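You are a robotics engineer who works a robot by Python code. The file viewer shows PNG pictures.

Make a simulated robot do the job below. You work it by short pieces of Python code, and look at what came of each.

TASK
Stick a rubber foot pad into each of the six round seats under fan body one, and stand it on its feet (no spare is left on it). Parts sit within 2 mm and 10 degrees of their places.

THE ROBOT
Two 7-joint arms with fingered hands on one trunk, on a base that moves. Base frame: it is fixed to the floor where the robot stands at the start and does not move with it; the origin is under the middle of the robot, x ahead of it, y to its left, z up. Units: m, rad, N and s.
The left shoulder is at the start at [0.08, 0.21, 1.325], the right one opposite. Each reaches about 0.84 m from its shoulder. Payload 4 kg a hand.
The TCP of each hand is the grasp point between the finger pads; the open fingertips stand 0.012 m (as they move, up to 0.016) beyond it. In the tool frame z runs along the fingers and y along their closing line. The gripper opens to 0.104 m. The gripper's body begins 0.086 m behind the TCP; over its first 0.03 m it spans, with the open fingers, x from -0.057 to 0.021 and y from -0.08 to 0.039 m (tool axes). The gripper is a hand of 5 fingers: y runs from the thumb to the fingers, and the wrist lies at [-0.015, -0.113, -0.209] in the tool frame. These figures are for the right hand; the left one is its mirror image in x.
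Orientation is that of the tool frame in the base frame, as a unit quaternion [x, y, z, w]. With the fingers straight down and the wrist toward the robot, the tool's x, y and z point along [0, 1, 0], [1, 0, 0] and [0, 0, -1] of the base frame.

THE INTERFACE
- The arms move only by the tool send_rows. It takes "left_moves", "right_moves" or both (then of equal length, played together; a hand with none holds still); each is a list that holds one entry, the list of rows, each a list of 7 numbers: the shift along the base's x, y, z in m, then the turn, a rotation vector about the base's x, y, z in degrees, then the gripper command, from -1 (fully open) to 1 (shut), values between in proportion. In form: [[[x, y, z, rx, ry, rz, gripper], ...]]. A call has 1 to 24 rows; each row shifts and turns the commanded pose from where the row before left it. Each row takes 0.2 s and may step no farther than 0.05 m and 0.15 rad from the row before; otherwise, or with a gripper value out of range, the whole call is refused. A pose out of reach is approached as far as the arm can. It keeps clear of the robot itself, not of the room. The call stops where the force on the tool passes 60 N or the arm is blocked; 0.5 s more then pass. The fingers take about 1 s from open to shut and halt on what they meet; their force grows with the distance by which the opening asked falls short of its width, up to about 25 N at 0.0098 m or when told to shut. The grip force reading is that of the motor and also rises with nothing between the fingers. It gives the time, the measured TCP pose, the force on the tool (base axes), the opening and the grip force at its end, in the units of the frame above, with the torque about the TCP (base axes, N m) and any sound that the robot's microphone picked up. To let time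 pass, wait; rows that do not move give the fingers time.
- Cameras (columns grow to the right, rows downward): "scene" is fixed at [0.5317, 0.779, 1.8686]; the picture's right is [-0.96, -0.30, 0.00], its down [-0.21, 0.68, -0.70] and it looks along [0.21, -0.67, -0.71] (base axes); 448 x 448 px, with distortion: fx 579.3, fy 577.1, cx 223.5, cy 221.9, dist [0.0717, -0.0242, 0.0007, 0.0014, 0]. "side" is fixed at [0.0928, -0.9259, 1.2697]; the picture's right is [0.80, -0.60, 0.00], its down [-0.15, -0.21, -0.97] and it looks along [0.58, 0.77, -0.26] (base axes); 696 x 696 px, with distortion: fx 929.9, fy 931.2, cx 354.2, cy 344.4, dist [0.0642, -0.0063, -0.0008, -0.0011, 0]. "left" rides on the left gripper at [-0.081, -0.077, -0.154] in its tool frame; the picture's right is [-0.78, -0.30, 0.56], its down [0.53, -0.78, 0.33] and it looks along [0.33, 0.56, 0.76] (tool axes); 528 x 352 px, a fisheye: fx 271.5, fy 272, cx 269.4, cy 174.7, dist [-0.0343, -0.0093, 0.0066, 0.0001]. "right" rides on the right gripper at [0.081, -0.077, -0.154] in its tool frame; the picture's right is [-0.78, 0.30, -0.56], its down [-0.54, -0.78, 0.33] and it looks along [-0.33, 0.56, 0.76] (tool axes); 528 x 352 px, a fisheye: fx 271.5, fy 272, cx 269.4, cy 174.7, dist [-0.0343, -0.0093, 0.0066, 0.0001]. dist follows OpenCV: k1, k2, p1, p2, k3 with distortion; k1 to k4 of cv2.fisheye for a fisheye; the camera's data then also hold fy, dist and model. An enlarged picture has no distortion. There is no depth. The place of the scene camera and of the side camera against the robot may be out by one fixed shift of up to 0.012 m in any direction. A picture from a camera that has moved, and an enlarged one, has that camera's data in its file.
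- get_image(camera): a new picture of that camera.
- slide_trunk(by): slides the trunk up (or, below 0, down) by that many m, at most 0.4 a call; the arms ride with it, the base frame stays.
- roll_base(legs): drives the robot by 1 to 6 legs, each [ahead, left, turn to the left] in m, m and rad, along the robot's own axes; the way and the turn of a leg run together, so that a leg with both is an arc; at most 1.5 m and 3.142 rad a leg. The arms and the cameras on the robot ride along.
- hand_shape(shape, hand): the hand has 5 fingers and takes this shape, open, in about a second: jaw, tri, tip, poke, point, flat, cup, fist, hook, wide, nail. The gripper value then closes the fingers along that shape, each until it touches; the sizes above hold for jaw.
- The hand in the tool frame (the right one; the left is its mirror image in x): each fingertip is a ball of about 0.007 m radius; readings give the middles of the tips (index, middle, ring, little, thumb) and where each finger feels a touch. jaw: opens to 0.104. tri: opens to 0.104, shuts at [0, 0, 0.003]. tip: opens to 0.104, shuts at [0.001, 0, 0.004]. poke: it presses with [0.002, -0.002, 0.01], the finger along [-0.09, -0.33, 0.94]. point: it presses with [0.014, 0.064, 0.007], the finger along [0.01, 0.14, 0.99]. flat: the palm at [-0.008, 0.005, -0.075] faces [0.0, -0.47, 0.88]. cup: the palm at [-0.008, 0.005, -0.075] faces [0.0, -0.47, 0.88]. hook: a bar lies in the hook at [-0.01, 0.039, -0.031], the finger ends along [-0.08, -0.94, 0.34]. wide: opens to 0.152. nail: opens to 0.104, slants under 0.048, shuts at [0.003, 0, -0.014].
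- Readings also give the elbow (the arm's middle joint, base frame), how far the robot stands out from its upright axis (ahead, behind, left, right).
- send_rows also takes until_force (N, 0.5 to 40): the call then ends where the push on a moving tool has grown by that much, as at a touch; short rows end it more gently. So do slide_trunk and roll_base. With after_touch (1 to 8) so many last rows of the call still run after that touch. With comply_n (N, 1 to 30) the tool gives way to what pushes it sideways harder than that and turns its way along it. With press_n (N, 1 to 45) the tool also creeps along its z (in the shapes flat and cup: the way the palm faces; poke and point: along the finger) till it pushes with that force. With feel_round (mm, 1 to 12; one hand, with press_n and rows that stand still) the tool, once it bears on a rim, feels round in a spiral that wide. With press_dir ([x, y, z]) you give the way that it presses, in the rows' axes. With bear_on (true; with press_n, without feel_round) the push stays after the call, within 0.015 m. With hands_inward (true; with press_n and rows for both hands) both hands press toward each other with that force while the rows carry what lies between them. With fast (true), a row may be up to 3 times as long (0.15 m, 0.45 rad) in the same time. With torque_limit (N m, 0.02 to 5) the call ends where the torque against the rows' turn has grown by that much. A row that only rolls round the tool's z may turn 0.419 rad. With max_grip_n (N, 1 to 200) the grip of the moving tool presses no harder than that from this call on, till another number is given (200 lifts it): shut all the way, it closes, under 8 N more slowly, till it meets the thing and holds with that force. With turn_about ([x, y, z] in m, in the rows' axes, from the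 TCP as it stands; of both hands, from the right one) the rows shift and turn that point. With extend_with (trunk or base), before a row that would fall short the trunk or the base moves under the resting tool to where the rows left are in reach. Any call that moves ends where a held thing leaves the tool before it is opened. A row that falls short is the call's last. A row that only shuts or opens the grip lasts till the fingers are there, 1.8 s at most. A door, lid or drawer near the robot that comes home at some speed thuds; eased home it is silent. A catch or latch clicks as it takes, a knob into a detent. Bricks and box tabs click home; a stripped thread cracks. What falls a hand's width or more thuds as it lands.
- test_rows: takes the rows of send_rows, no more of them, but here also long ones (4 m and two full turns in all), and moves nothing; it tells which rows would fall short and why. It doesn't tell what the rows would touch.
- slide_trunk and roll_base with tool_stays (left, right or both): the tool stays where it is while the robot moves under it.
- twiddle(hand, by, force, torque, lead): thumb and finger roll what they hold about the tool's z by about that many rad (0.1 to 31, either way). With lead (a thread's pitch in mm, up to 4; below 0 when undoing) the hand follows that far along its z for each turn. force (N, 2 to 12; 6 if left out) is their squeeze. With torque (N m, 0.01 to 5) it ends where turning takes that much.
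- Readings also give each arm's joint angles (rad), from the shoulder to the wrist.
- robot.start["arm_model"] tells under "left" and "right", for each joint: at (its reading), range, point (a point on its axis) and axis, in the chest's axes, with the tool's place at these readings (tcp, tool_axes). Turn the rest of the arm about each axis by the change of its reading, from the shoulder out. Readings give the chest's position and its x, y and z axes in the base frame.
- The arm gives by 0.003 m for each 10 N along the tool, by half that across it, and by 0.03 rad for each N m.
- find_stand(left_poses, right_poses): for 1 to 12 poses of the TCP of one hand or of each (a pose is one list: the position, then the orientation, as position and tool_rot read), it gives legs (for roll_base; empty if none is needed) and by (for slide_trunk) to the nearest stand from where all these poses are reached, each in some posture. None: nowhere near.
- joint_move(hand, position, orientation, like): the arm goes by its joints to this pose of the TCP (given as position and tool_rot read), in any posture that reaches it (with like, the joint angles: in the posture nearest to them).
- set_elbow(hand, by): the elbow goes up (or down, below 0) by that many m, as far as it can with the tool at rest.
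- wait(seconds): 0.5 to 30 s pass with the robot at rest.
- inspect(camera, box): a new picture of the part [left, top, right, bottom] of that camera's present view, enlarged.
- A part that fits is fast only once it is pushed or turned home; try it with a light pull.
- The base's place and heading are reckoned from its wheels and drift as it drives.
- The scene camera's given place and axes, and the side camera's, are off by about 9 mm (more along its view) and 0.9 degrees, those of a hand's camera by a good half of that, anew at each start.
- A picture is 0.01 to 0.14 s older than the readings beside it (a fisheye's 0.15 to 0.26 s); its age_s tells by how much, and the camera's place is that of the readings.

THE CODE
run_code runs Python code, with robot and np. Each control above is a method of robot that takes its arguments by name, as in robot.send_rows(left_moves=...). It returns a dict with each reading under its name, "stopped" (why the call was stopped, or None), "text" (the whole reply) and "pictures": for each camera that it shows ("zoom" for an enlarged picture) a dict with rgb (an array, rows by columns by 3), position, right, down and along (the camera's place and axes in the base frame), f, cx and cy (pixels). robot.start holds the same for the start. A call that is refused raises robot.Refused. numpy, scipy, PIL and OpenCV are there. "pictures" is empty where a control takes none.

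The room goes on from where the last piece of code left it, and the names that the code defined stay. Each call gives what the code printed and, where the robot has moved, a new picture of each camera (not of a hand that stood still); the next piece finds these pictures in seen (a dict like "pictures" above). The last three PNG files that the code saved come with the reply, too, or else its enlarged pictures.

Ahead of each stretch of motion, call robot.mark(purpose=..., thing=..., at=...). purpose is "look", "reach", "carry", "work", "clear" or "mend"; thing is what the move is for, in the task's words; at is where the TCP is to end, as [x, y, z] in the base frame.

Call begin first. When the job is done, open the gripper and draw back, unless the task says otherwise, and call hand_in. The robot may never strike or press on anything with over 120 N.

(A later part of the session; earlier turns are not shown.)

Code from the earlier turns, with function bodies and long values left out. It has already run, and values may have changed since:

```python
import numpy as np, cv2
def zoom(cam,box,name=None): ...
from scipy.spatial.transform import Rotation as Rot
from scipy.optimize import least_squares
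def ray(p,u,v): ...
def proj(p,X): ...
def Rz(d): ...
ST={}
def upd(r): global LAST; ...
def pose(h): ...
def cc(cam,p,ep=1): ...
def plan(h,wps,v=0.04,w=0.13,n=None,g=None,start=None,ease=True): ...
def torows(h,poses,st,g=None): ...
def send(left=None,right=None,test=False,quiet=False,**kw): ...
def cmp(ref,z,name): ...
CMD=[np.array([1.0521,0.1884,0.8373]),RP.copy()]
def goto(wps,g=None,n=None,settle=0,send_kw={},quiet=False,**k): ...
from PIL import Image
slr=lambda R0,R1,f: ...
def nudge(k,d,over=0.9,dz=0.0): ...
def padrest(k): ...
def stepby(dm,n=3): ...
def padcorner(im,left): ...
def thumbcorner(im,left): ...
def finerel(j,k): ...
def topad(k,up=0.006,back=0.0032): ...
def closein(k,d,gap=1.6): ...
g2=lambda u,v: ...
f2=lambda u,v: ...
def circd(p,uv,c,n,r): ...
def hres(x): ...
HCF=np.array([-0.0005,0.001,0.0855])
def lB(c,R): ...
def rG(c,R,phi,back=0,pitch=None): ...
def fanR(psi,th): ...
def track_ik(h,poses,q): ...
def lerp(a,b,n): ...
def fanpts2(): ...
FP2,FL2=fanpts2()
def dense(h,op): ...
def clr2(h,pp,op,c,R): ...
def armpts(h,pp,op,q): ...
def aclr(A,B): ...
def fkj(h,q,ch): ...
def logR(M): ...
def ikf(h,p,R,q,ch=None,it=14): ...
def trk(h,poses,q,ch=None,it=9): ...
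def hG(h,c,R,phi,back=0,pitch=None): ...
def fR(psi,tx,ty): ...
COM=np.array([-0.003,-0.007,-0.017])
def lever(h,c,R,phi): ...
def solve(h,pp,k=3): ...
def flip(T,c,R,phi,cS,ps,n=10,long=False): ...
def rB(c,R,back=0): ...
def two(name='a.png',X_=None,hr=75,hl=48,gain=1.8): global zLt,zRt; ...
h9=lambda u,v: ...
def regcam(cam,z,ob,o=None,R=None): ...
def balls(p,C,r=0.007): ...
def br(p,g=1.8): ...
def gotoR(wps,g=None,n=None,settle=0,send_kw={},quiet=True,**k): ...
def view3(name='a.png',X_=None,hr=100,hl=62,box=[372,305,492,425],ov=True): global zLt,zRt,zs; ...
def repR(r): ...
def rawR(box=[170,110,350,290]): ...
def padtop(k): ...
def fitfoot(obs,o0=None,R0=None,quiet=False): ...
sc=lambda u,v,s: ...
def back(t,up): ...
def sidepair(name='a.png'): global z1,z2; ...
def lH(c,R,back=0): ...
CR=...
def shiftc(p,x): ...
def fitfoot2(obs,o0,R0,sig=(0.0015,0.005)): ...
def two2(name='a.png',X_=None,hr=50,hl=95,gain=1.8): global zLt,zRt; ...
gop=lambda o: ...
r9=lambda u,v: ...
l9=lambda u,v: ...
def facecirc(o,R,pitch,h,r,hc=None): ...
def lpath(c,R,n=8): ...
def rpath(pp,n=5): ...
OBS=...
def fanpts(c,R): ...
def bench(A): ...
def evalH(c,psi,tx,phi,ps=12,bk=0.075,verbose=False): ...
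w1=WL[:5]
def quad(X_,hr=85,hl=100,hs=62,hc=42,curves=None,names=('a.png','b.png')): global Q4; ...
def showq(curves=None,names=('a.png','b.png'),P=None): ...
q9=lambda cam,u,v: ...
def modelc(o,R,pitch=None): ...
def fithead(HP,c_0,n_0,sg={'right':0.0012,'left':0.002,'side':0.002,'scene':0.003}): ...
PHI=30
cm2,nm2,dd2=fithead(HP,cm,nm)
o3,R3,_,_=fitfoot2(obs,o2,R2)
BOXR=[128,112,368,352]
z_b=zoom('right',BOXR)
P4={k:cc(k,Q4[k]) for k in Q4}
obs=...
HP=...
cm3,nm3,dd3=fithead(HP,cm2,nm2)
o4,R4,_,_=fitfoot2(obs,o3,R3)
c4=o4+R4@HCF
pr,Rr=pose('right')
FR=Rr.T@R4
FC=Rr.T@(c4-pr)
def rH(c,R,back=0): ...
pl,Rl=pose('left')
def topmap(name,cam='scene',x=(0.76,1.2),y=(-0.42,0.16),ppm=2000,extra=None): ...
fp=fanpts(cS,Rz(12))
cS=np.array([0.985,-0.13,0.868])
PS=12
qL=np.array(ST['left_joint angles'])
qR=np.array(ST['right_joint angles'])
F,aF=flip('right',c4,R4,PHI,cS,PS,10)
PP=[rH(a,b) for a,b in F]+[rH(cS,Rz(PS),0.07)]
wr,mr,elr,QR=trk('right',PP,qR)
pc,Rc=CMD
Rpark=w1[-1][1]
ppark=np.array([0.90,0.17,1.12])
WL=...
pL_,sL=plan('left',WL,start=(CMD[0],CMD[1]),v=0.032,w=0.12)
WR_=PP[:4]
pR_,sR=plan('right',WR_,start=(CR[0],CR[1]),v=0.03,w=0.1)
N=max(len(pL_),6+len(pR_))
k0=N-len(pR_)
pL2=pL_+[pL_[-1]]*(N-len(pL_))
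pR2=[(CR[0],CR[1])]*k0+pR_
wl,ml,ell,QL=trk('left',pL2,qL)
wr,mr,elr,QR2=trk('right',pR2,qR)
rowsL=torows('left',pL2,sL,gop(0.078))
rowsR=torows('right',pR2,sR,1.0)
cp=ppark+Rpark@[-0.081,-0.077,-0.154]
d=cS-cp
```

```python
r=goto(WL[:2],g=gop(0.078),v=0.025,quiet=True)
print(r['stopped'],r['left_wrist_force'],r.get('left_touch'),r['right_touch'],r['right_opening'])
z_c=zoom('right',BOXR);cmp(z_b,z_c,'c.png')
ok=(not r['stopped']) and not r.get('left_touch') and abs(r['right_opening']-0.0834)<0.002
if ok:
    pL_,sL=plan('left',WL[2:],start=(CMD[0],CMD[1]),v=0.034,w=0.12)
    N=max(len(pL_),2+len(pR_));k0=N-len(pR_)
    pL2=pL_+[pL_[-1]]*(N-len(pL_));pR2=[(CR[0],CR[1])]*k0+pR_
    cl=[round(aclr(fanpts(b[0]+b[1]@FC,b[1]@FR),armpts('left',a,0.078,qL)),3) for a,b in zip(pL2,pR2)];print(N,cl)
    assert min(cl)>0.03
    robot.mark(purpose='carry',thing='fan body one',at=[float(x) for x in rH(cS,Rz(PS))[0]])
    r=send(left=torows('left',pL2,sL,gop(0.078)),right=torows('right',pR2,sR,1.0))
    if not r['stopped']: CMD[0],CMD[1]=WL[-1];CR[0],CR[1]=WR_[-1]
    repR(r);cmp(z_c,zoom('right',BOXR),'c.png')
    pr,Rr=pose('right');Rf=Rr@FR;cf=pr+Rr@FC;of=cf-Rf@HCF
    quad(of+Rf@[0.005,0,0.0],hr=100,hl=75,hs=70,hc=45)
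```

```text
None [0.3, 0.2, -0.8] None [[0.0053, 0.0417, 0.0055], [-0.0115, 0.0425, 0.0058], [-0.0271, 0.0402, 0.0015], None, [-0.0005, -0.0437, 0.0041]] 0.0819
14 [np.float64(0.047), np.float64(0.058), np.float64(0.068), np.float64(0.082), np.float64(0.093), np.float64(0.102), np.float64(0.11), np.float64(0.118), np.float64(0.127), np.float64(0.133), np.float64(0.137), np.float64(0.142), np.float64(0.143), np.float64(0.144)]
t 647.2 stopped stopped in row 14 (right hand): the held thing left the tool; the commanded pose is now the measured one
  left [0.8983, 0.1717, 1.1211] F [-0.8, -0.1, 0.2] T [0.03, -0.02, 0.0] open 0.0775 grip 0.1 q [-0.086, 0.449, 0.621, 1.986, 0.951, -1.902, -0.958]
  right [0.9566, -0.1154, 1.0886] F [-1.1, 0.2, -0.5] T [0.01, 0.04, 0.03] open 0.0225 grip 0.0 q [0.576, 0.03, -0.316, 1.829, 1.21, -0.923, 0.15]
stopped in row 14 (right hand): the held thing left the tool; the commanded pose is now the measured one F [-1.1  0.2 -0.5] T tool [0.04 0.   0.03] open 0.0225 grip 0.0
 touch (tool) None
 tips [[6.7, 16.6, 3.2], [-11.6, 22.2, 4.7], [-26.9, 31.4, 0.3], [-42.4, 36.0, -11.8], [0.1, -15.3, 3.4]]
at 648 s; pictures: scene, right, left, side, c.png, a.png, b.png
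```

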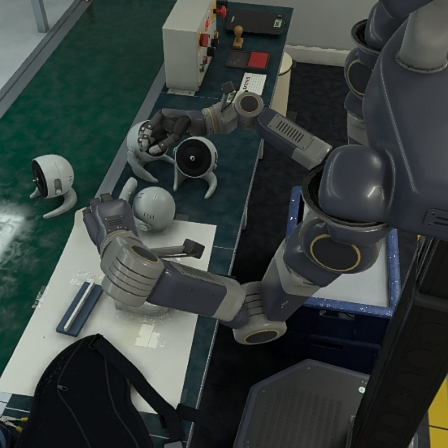

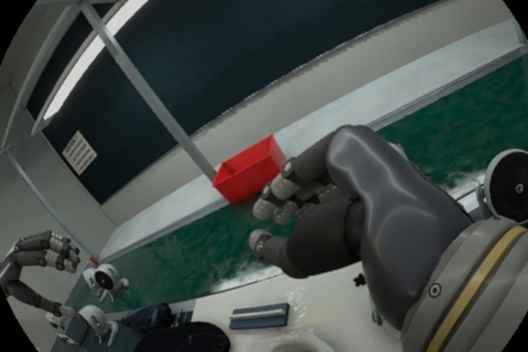

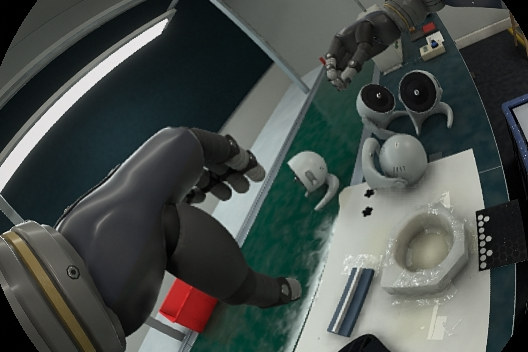

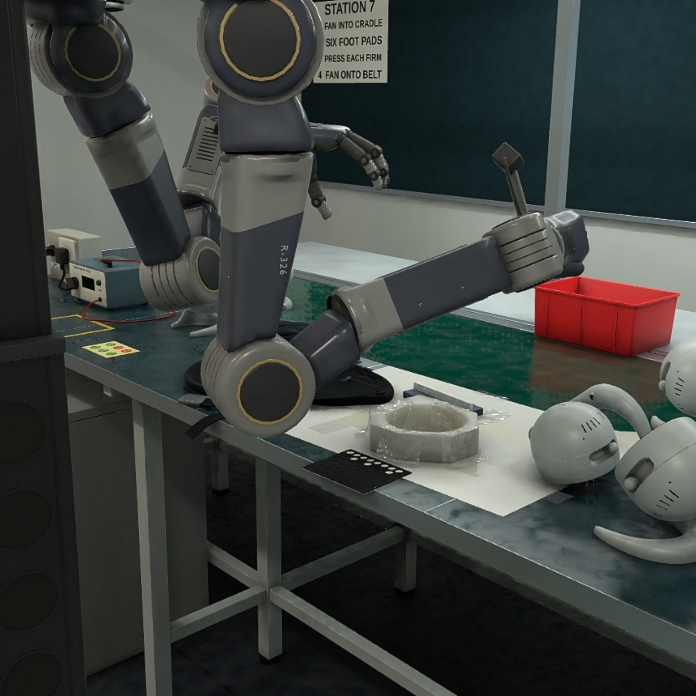

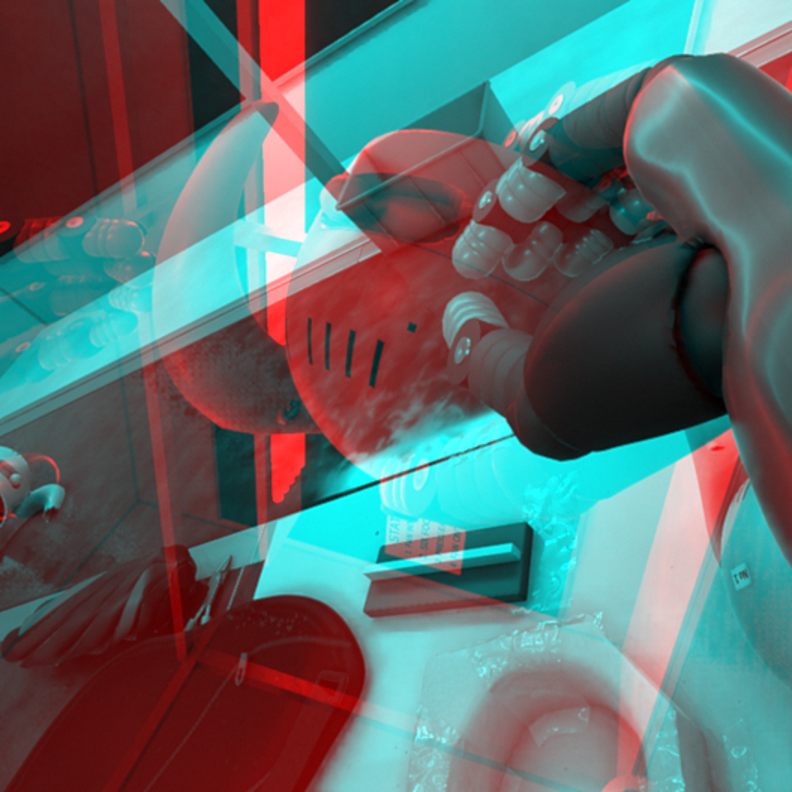

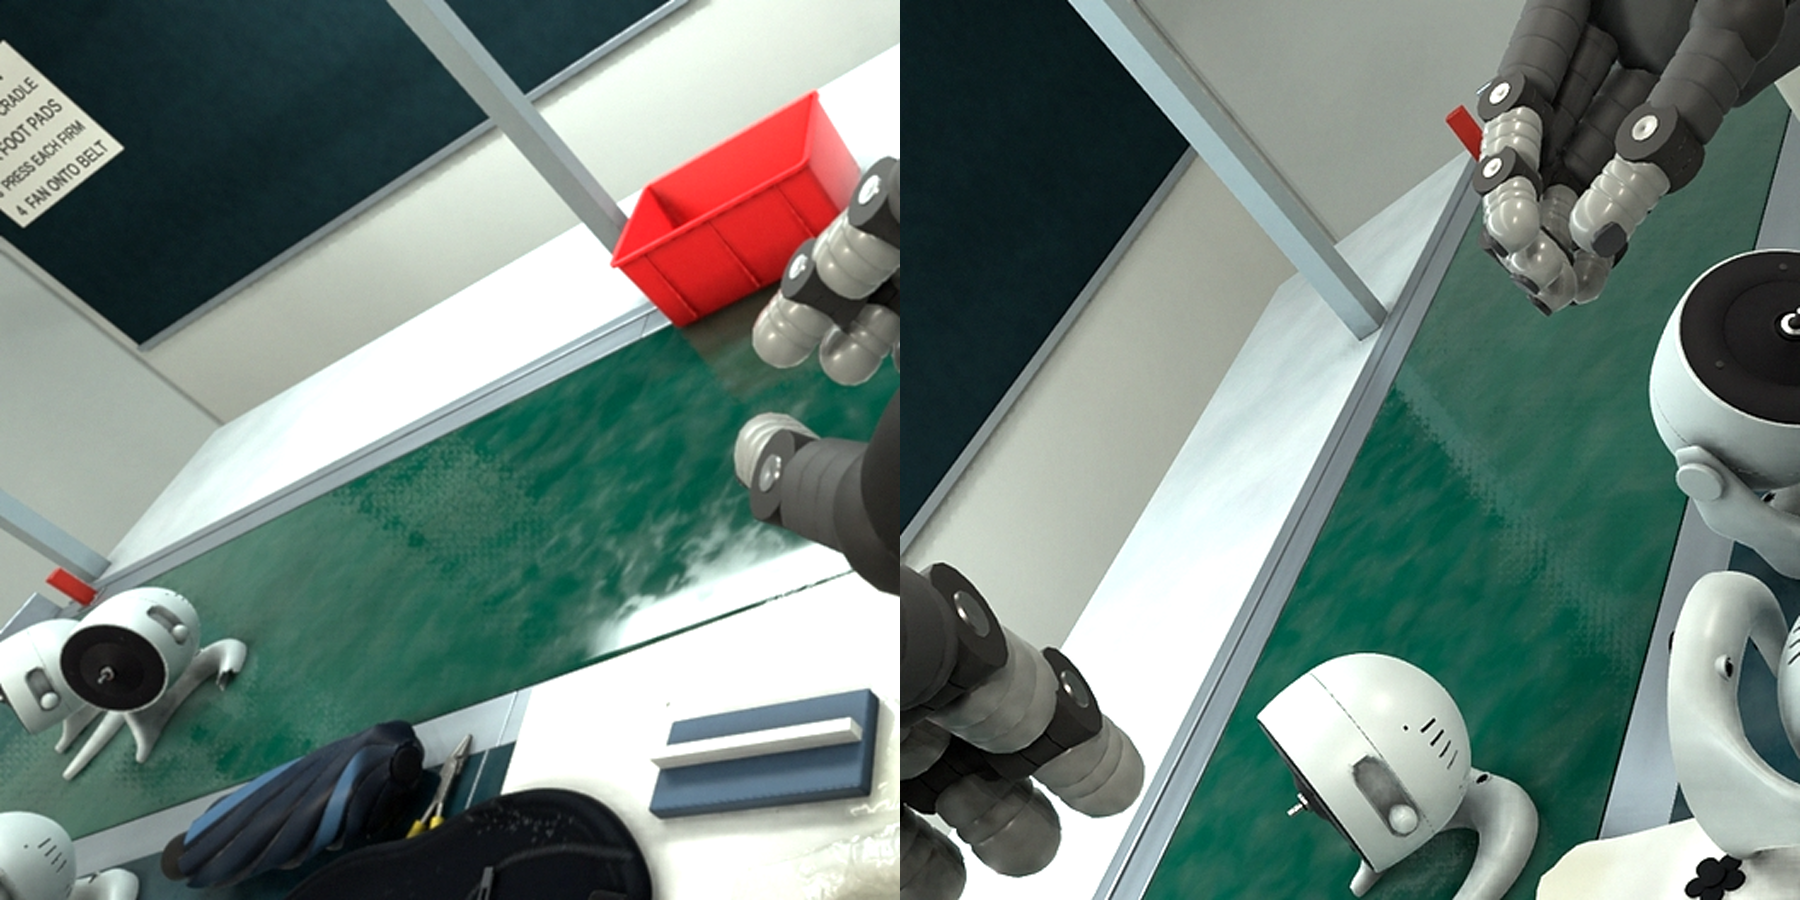

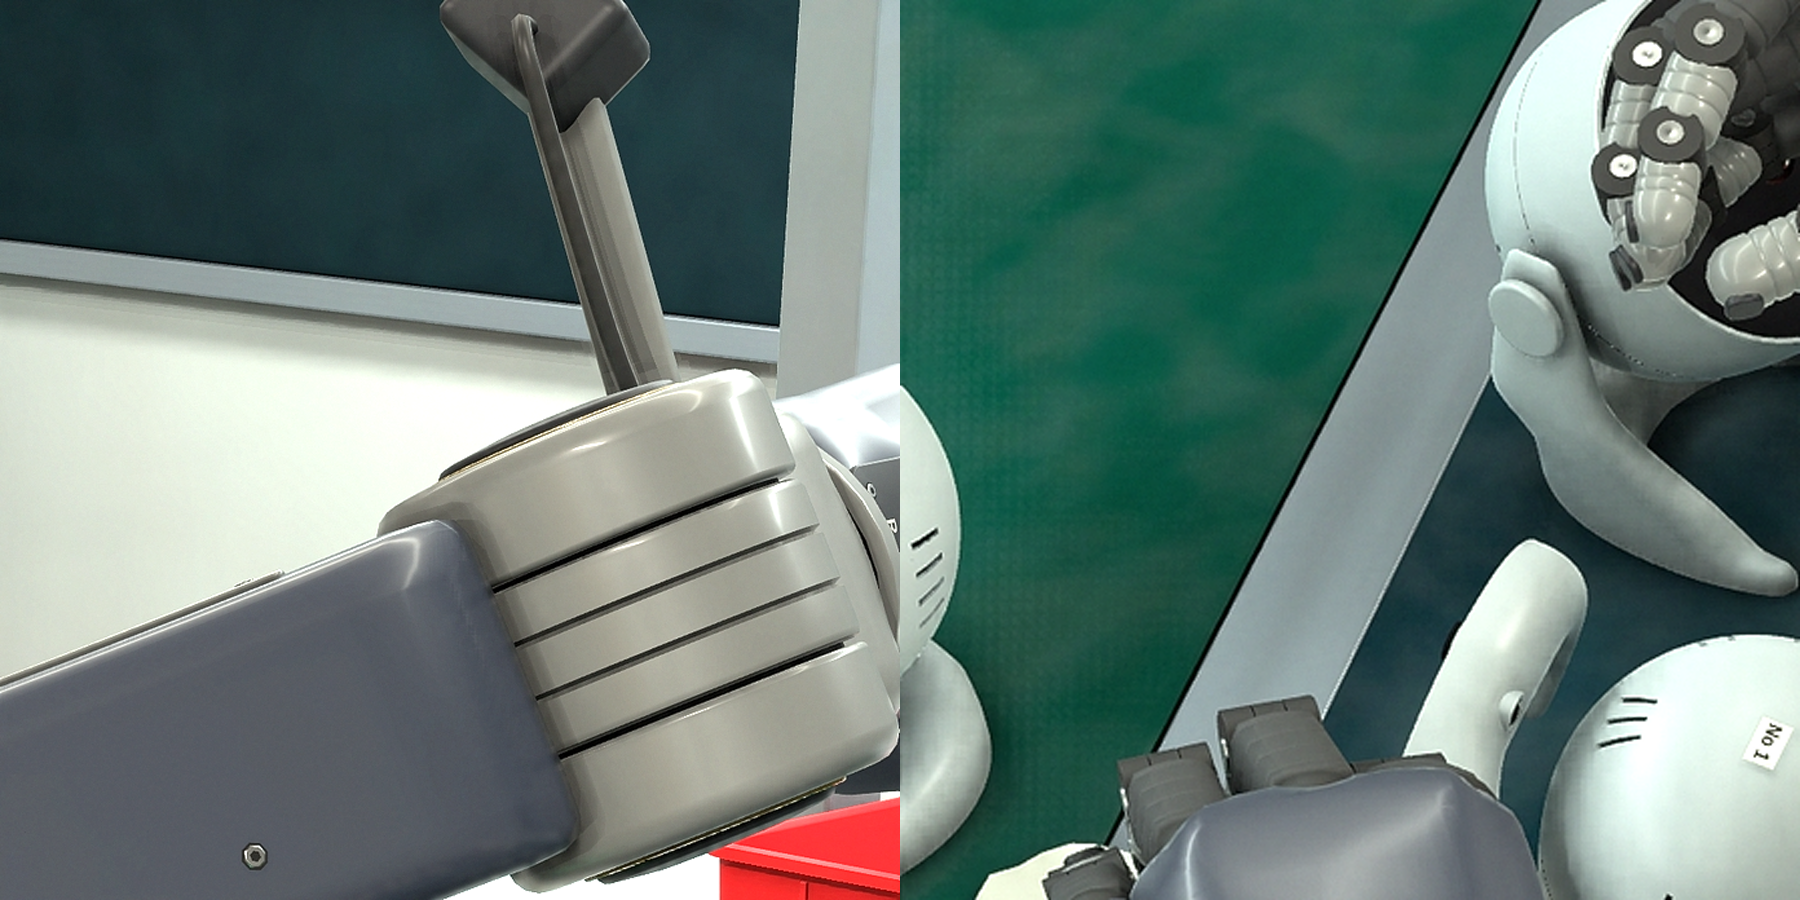

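```python
print(r['text'][:400]);print('heard',r.get('heard'))
pa=robot.get_image(camera='scene')['pictures']['scene']
r=upd(robot.wait(seconds=1.5));print('heard',r.get('heard'))
pb=robot.get_image(camera='scene')['pictures']['scene']
print(np.abs(pa['rgb'].astype(int)-pb['rgb'])[170:240,110:190].mean())
CR[0],CR[1]=pose('right');CMD[0],CMD[1]=pose('left')
quad(np.array([0.99,-0.2,0.83]),hr=100,hl=60,hs=100,hc=62)
s0=robot.start['pictures']['scene']
cmp({'rgb':s0['rgb'][90:290,20:220]},{'rgb':pb['rgb'][90:290,20:220]},'c.png')
```

```text
clock: 647.2
left_position: [0.8983, 0.1717, 1.1211]
left_tool_rot: [0.923, 0.289, 0.112, 0.227]
left_wrist_force: [-0.8, -0.1, 0.2]
left_ft_torque: [0.03, -0.02, 0.0]
left_opening: 0.0775
left_grip_force: 0.1
left_shape: wide
left_fingertips: [[-0.0063, 0.046, 0.0035], [0.0116, 0.0461, 0.0038], [0.0266, 0.0473, 0.0006], [0.0428, 0.0479, -0.0153], [0.0006, -0.0476, 0.0028]]
left_joint angles: [-0.
heard thud
heard None
0.9535714285714286
at 649 s; pictures: scene, right, side, a.png, b.png, c.png
```

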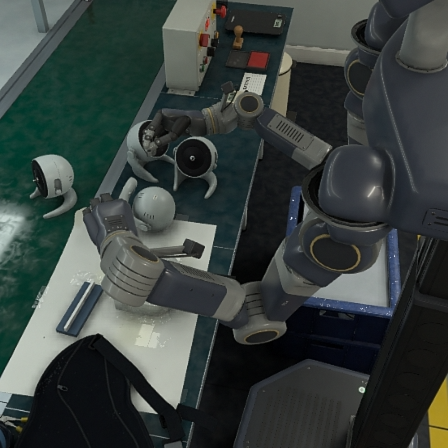

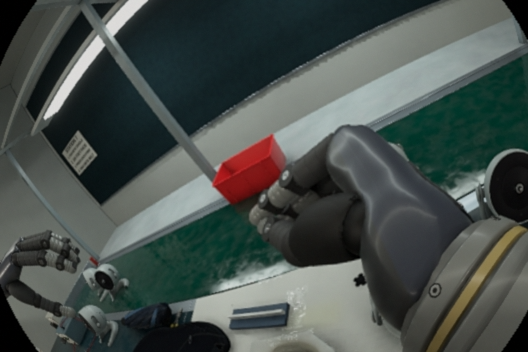

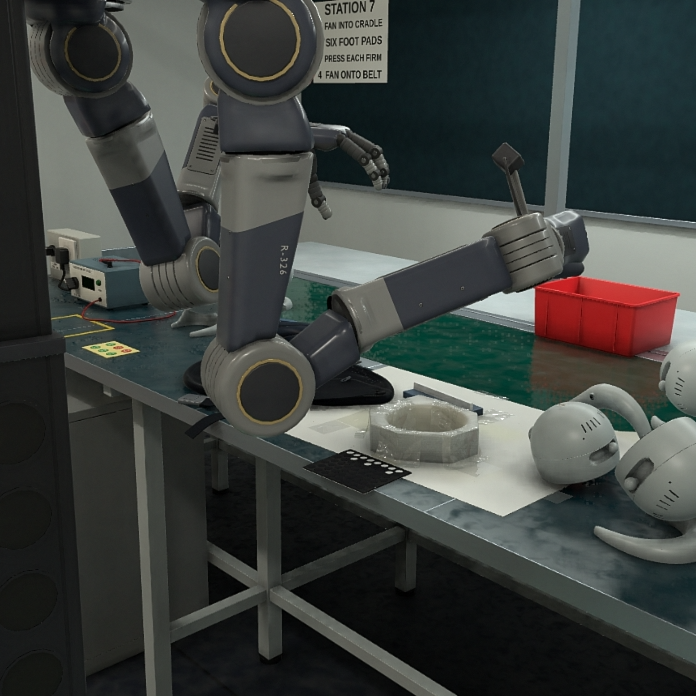

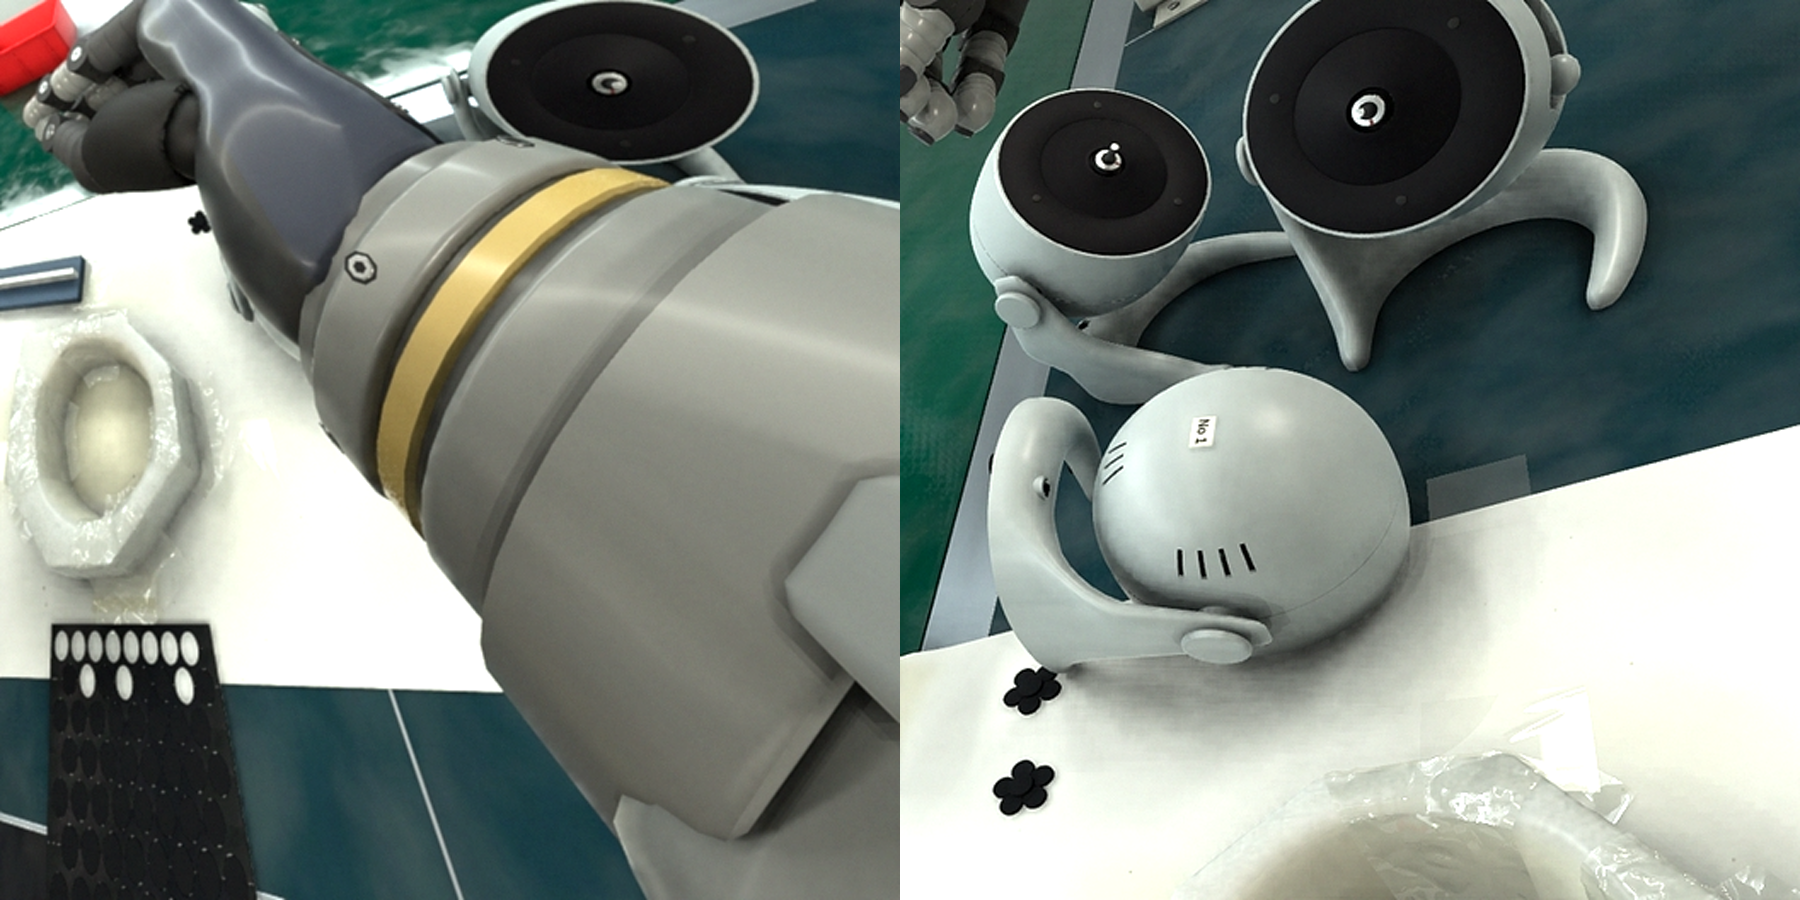

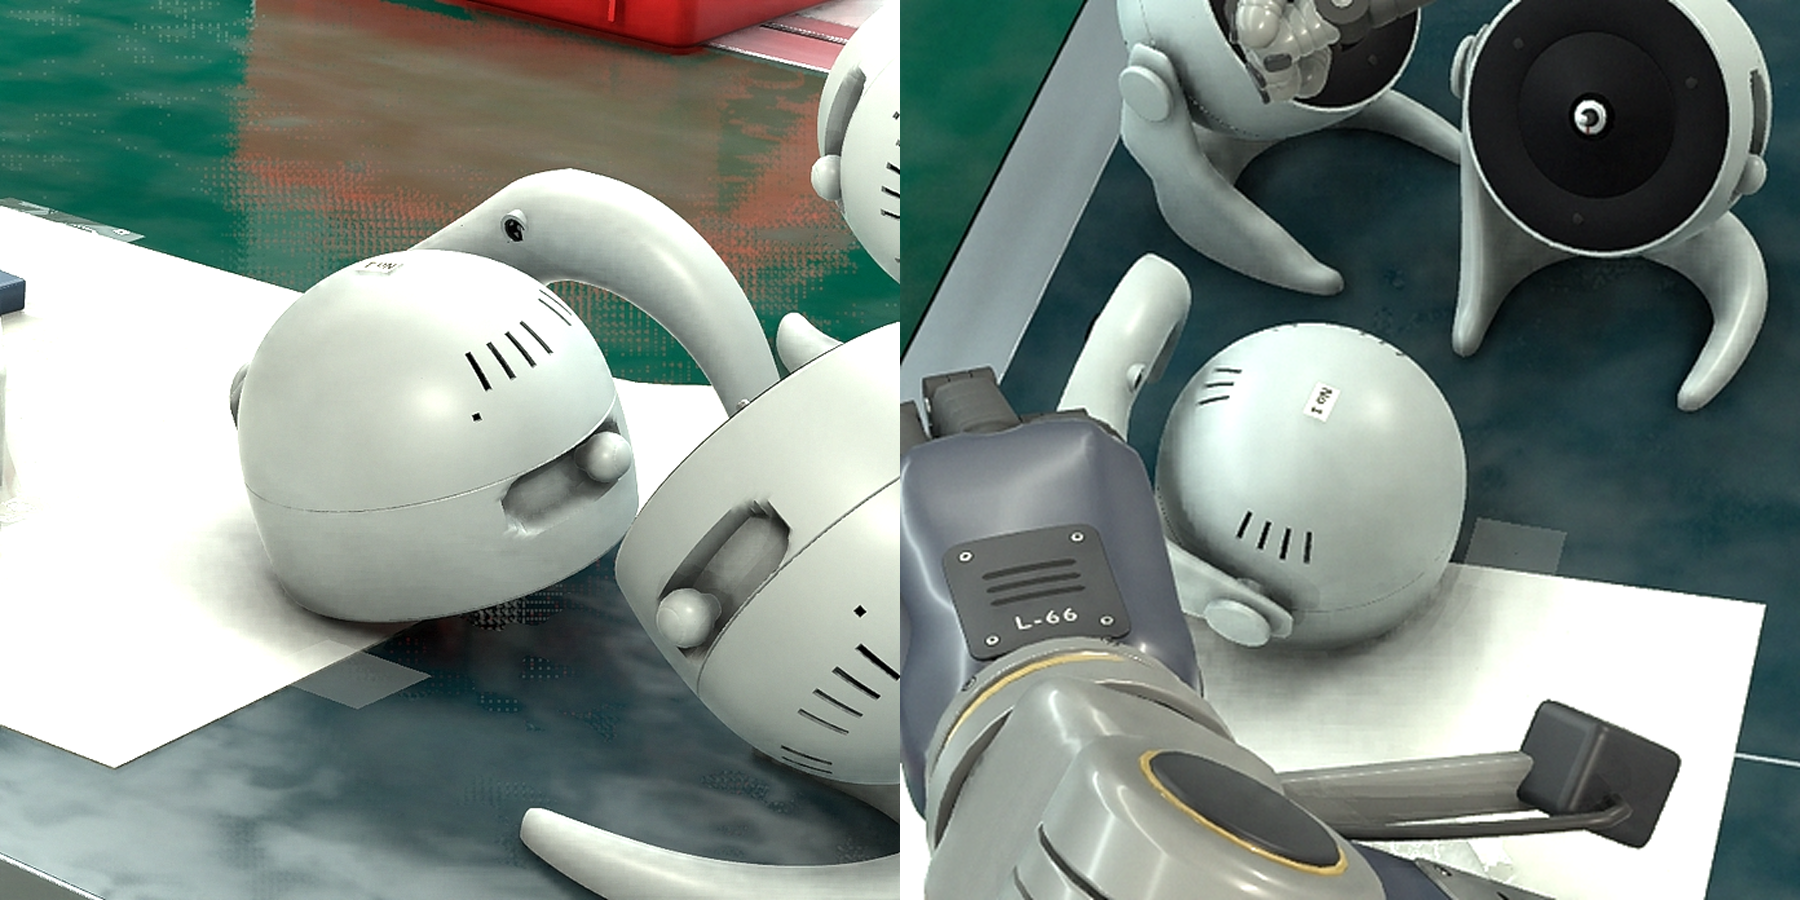

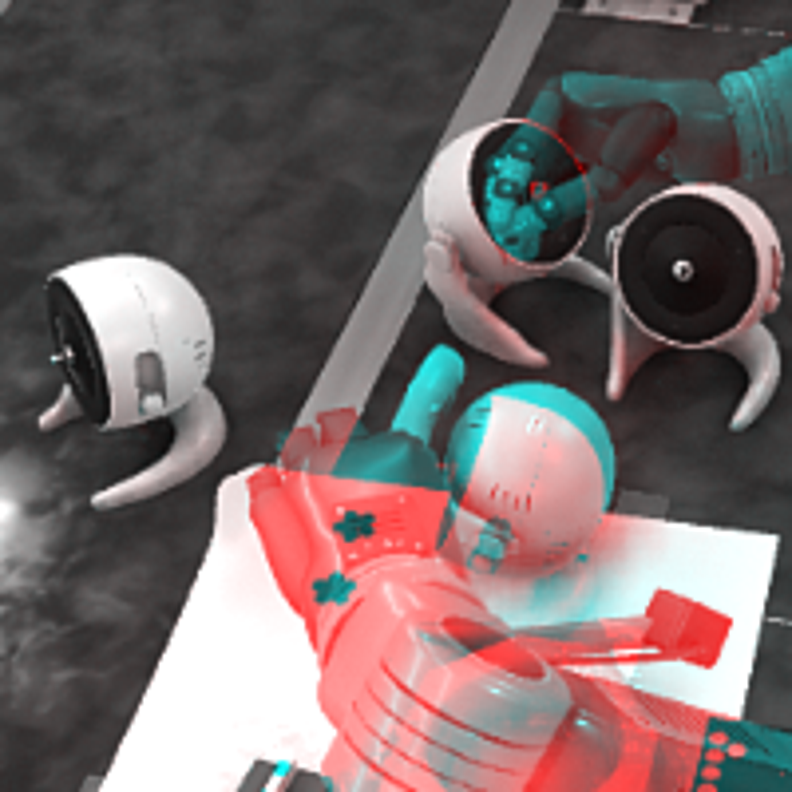

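```python
Q4F=dict(Q4)
HP={'left':dict(seam=[(385,613),(450,585),(495,530)],rim=[(400,652),(450,630),(490,590)],ball=[(195,500),(215,432),(260,390),(340,367),(430,385),(485,435),(510,520)]),
'side':dict(seam=[(247,492),(300,508),(380,510),(460,497),(540,465),(600,425)],rim=[(285,600),(340,620),(420,620),(500,602),(570,572),(620,540)],ball=[(240,400),(270,325),(330,272),(420,250),(500,262),(570,310),(612,380)]),
'scene':dict(seam=[(420,610),(480,590),(530,550)],rim=[(420,650),(480,632),(530,595)],ball=[(258,440),(290,375),(350,335),(420,322),(490,345),(545,400),(566,480)])}
n_=np.array([0.15,-0.1,-0.98]);n_/=np.linalg.norm(n_)
cD,nD,ddD=fithead(HP,np.array([0.99,-0.19,0.83]),n_)
cD,nD,ddD=fithead(HP,cD,nD)
print(cD,nD,'tilt',np.degrees(np.arccos(-nD[2])))
e=np.array([nD[0],nD[1],0]);print('rim z range',cD[2]+0.0322*nD[2]+np.array([-1,1])*0.0522*np.linalg.norm(e))
for k in('head','rim','shaft','knob','neck'): print(k,np.round(FP2[FL2==k][:14]*1e3,1).tolist())
def circs(c,n):
    e1=np.cross(n,[0,1,0]);e1/=np.linalg.norm(e1);e2=np.cross(n,e1);a=np.linspace(0,6.28,70)
    return lambda p:[c+h*n+r_*(np.outer(np.cos(a),e1)+np.outer(np.sin(a),e2)) for h,r_ in((0.0322,0.0522),(-0.0022,0.0545))]+balls(p,[c],0.0547)
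showq(circs(cD,nD))
topmap('c.png',cam='left',x=(0.8,1.2),y=(-0.36,0.14),ppm=2000)
```

```text
res mm [ 0.5  1.4  1.   0.2  0.1  0.9 -0.4  1.5  1.5  0.1 -0.4 -0.8  1.4  0.3
  0.9  0.3  0.3  0.4  0.1  0.8  0.4  0.4  0.1  0.7  0.2 -0.8 -0.1  0.
 -0.5  0.3  0.2 -0.1  0.2  2.5  3.3  0.3  0.4  0.9 -0.2  0.2 -0.7 -0.1
 -0.4 -0.   0.2]
{'left': array([-0.6,  0.1,  2.1]), 'side': array([-0.4, -0.3, -0.9]), 'scene': array([ 3.1,  0.3, -1.7])}
res mm [ 0.6  1.3  1.   0.2  0.1  0.9 -0.5  1.4  1.4  0.1 -0.4 -0.8  1.5  0.3
  1.   0.4  0.3  0.4  0.1  0.9  0.4  0.4  0.1  0.6  0.2 -0.8 -0.1  0.
 -0.5  0.3  0.2 -0.1  0.2  2.5  3.2  0.3  0.3  0.9 -0.2  0.2 -0.8 -0.1
 -0.4  0.   0.2]
{'left': array([-0.6,  0.2,  2.1]), 'side': array([-0.4, -0.3, -0.9]), 'scene': array([ 3.1,  0.3, -1.7])}
[ 0.9956 -0.1859  0.8295] [ 0.2195 -0.2177 -0.951 ] tilt 18.007872525625395
rim z range [0.7828 0.815 ]
head [[0.0, 0.0, 0.0, 54.5]]
rim [[20.7, 0.0, 50.1, 5.5], [9.2, 0.0, 45.6, 10.0], [20.9, 12.2, 48.5, 5.5], [9.4, 11.4, 44.1, 10.0], [21.5, 23.5, 43.8, 5.5], [10.0, 22.0, 39.7, 10.0], [22.5, 33.2, 36.4, 5.5], [10.9, 31.1, 32.8, 10.0], [23.7, 40.7, 26.8, 5.5], [12.0, 38.1, 23.7, 10.0], [25.2, 45.4, 15.5, 5.5], [13.4, 42.5, 13.2, 10.0], [26.8, 47.0, 3.5, 5.5], [14.9, 44.0, 1.9, 10.0]]
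shaft [[48.6, 0.0, 6.3, 2.0], [39.7, 0.0, 5.2, 3.0]]
knob [[9.6, 53.8, -11.6, 8.0]]
neck [[-11.0, -59.0, 12.0, 7.0], [0.0, -59.0, 12.0, 7.0], [-11.0, -59.0, 4.0, 7.0], [0.0, -59.0, 4.0, 7.0], [-11.0, -59.0, -4.0, 7.0], [0.0, -59.0, -4.0, 7.0], [-11.0, -59.0, -12.0, 7.0], [0.0, -59.0, -12.0, 7.0], [-11.0, -59.0, -20.0, 7.0], [0.0, -59.0, -20.0, 7.0], [-11.0, -59.0, -28.0, 7.0], [0.0, -59.0, -28.0, 7.0], [-11.0, -59.0, -36.0, 7.0], [0.0, -59.0, -36.0, 7.0]]
at 649 s; pictures: a.png, b.png, c.png
```

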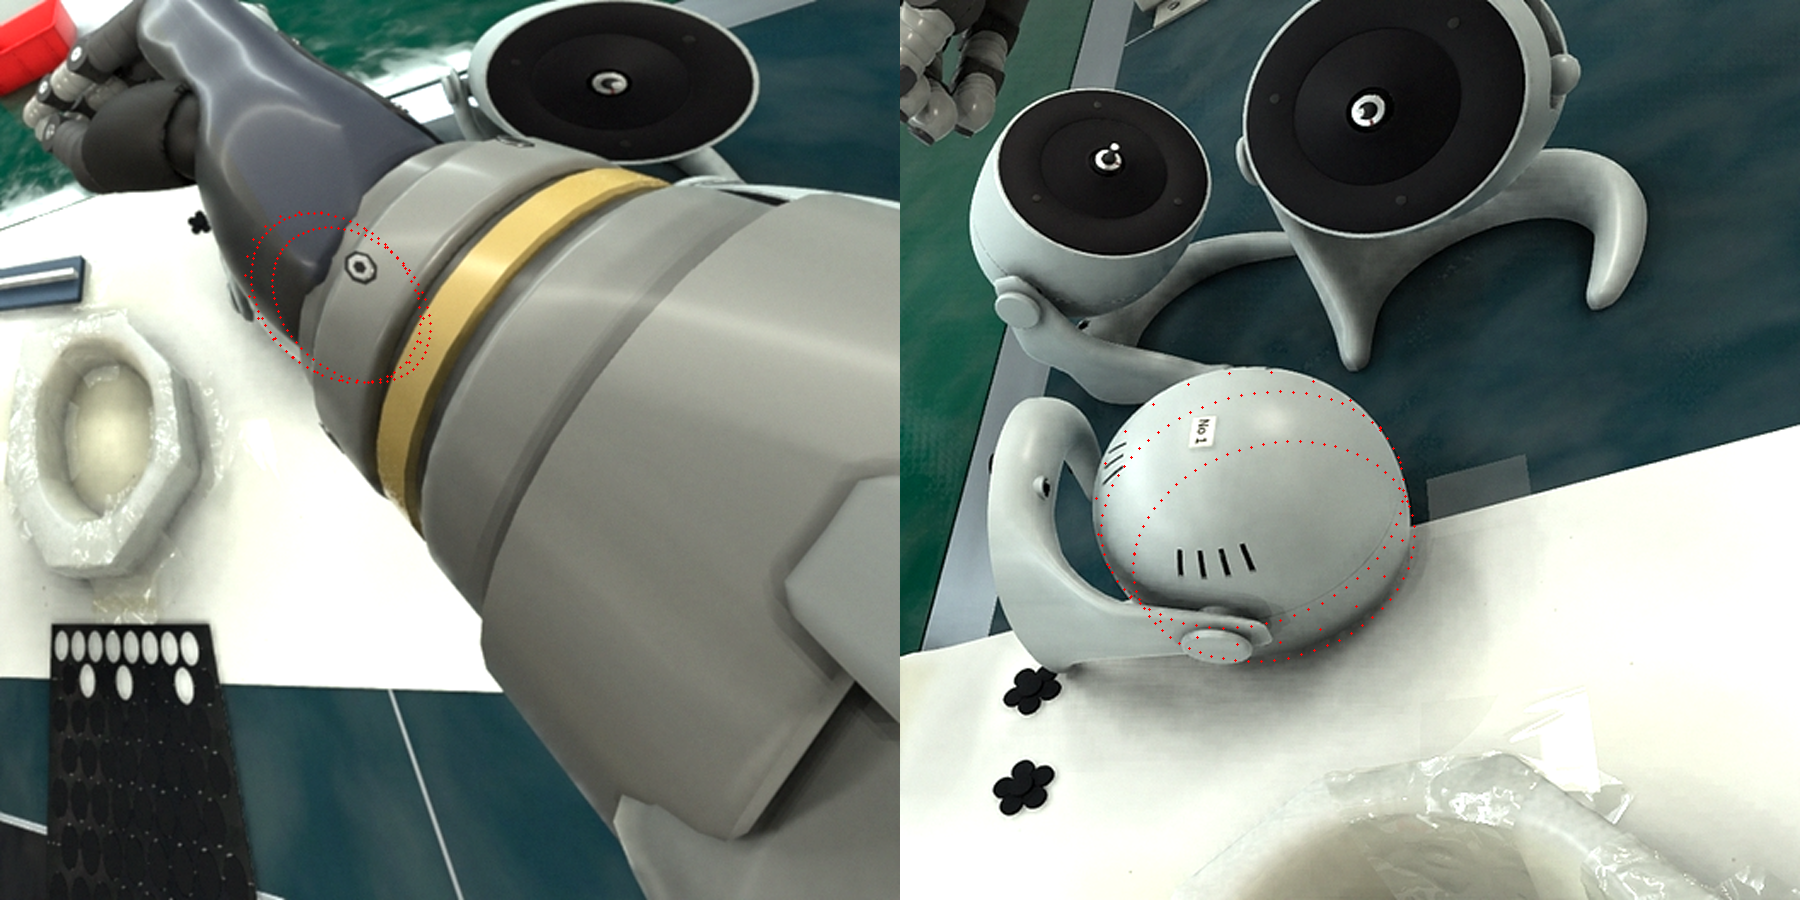

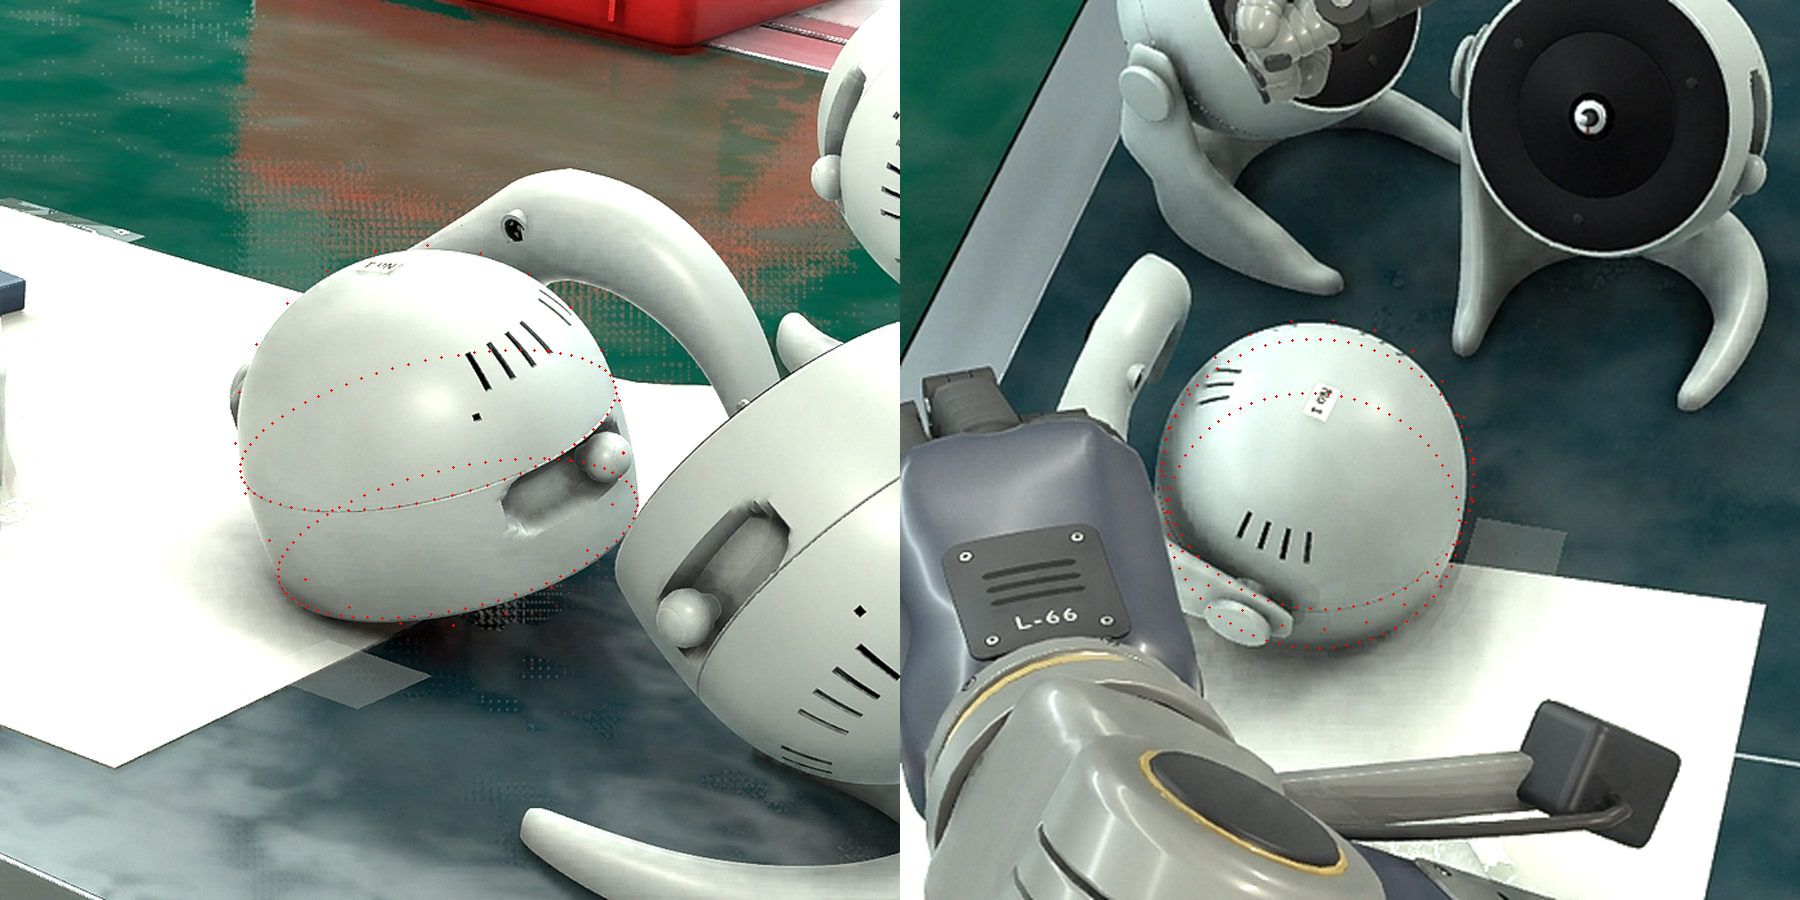

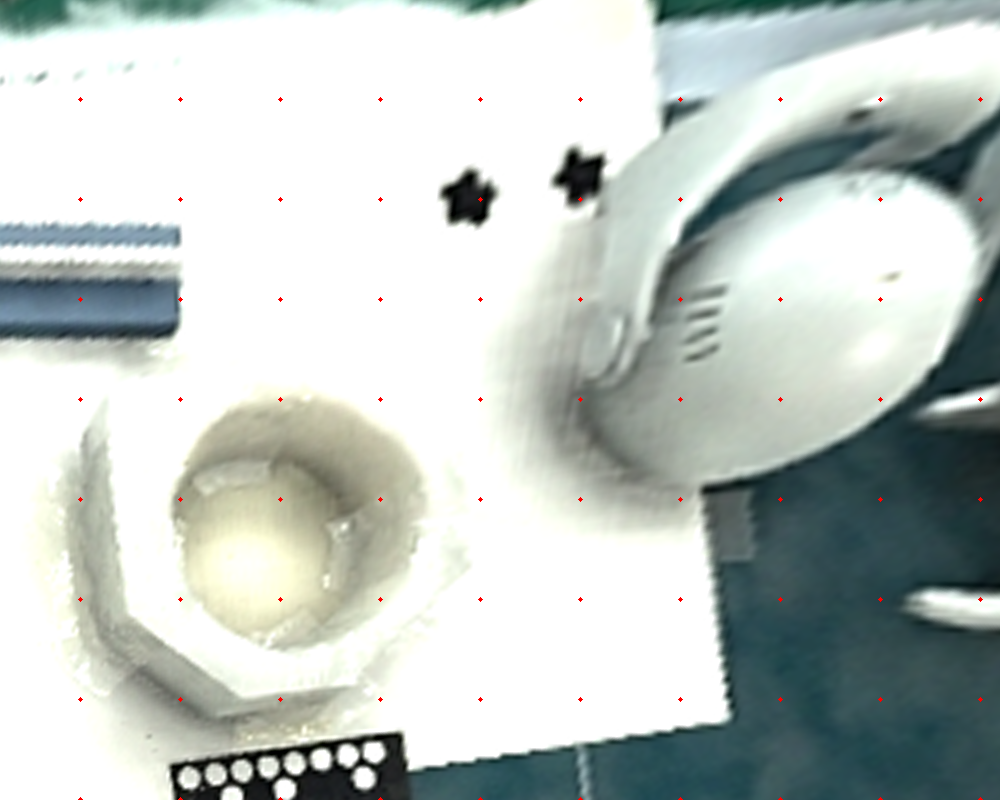

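```python
def tri2(lst):
    A=np.zeros((3,3));b=np.zeros(3)
    for p,uv in lst:
        o,d=ray(p,*uv);M=np.eye(3)-np.outer(d,d);A+=M;b+=M@o
    X_=np.linalg.solve(A,b);return X_,[round(float(np.linalg.norm(np.cross(X_-ray(p,*uv)[0],ray(p,*uv)[1])))*1e3,1) for p,uv in lst]
def sh(p,d): q=dict(p);q['position']=np.array(p['position'])-d;return q
k9=lambda p,u,v:(np.array([u,v])+.5)*p['rgb'].shape[0]/900-.5
Po={k:sh(P4[k],dd3[k]) for k in P4};Pn={k:sh(cc(k,Q4F[k]),ddD[k]) for k in ddD}
T_=lambda P,**kw:tri2([(P[k],k9(P[k],*uv)) for k,uv in kw.items()])
jo,e=T_(Po,side=(252,353),right=(447,487));JACK=R4.T@(jo-o4);print('jack foot',JACK,e)
t1,e=T_(Po,side=(797,185),right=(427,148),left=(416,73));print('tip +y',R4.T@(t1-o4),e)
t2,e=T_(Po,side=(653,345),scene=(10,378));print('tip -y',R4.T@(t2-o4),e)
jn,e=T_(Pn,side=(513,228),left=(143,487),scene=(238,376));print('jack',jn,e,np.linalg.norm(jn-cD),np.linalg.norm(JACK-HCF))
cap,e=T_(Pn,left=(317,646),scene=(338,622));print('cap',cap,e,np.linalg.norm(cap-cD),(cap-cD)@nD)
ff=FP2[FL2=='foot'][:,:3]+HCF;print(np.round(ff[np.argsort(-ff[:,0])[:14]]*1e3,1).tolist())
o,d=ray(Pn['left'],*k9(Pn['left'],158,670));print('near tip on table',o+d*(0.783-o[2])/d[2])
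```

```text
jack foot [-0.037  -0.0062  0.0201] [0.3, 0.3]
tip +y [0.0618 0.0469 0.0034] [1.2, 0.4, 1.5]
tip -y [ 0.0625 -0.0431  0.0033] [1.3, 1.3]
jack [ 1.049  -0.1687  0.8787] [0.2, 1.0, 0.9] 0.07465500408334651 0.07523080874107531
cap [ 0.9934 -0.1139  0.8283] [0.3, 0.3] 0.07200182265033839 -0.014923323135510593
[[62.0, -44.8, 4.7], [55.7, -46.5, 4.7], [55.5, -45.1, 4.7], [55.3, 45.1, 4.7], [51.5, -47.9, 4.7], [51.4, 47.9, 4.7], [48.9, -45.3, 4.7], [48.7, 45.3, 4.7], [47.3, -49.3, 4.7], [47.2, 49.3, 4.7], [43.0, 50.8, 4.7], [43.0, -50.8, 4.7], [42.0, -45.6, 4.7], [42.0, 45.6, 4.7]]
near tip on table [ 1.0961 -0.1539  0.783 ]
at 649 s; pictures: none, as the robot has not moved
```

```python
TIPA=np.array([0.0625,-0.0435,0.0033]);TIPB=np.array([0.0618,0.0465,0.0034]);CAPF=HCF+[-0.0055,-0.069,0]
R_0=np.c_[[0,0,-1],[0,-1,0],[-1,0,0]].astype(float);print(np.linalg.det(R_0))
def fres(x):
    R=Rot.from_rotvec(x[:3]).as_matrix()@R_0;c=cD+x[3:6];r=[]
    for k,P_,uv,sg in[('side',JACK,(513,228),2),('left',JACK,(143,487),2),('scene',JACK,(238,376),2),('left',TIPA,(158,670),3),('left',CAPF,(317,646),5),('scene',CAPF,(338,622),5)]:
        r+=list((proj(Pn[k],c+R@(P_-HCF))[0]-k9(Pn[k],*uv))/sg)
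    return np.r_[r,R[:,1]@nD/0.02,x[3:6]/0.001,((c+R@(TIPA-HCF))[2]-0.782)/0.002]
s=least_squares(fres,np.zeros(6),x_scale=[.01]*3+[.001]*3);RD=Rot.from_rotvec(s.x[:3]).as_matrix()@R_0;cD2=cD+s.x[3:6];oD=cD2-RD@HCF
print(np.round(s.fun,1));print(RD,cD2,'pitch',np.degrees(np.arcsin((RD.T@nD)[2])),RD.T@nD)
print('tips',oD+RD@TIPA,oD+RD@TIPB,'COM',cD2+RD@COM,'shaft',cD2+0.0505*nD,'pads',np.round([oD+RD@padtop(k) for k in range(6)],3))
showq(lambda p:[cD2+FP2[FL2=='foot'][:,:3]@RD.T,np.array([oD+RD@v for v in(JACK,TIPA,TIPB,CAPF)])],P={**Pn,'right':cc('right',Q4F['right'])})
```

```text
1.0
[ 0.2 -0.8  0.6 -0.4 -0.6 -0.5  1.2  0.2  0.7  1.1 -0.1  0.9  0.   0.2
 -0.  -0.6  0.2]
[[ 0.2697 -0.0275 -0.9626]
 [-0.2155 -0.976  -0.0325]
 [-0.9385  0.2162 -0.2691]] [ 0.9958 -0.1859  0.8289] pitch 2.9638662576081054 [0.9987 0.0008 0.0517]
tips [ 1.0932 -0.1534  0.7823] [ 1.0904 -0.2411  0.8024] COM [ 1.0116 -0.1779  0.8348] shaft [ 1.0069 -0.1969  0.7809] pads [[ 1.087 -0.237  0.831]
 [ 1.073 -0.213  0.881]
 [ 1.068 -0.174  0.891]
 [ 1.074 -0.178  0.873]
 [ 1.075 -0.143  0.865]
 [ 1.091 -0.142  0.808]]
at 649 s; pictures: a.png, b.png
```

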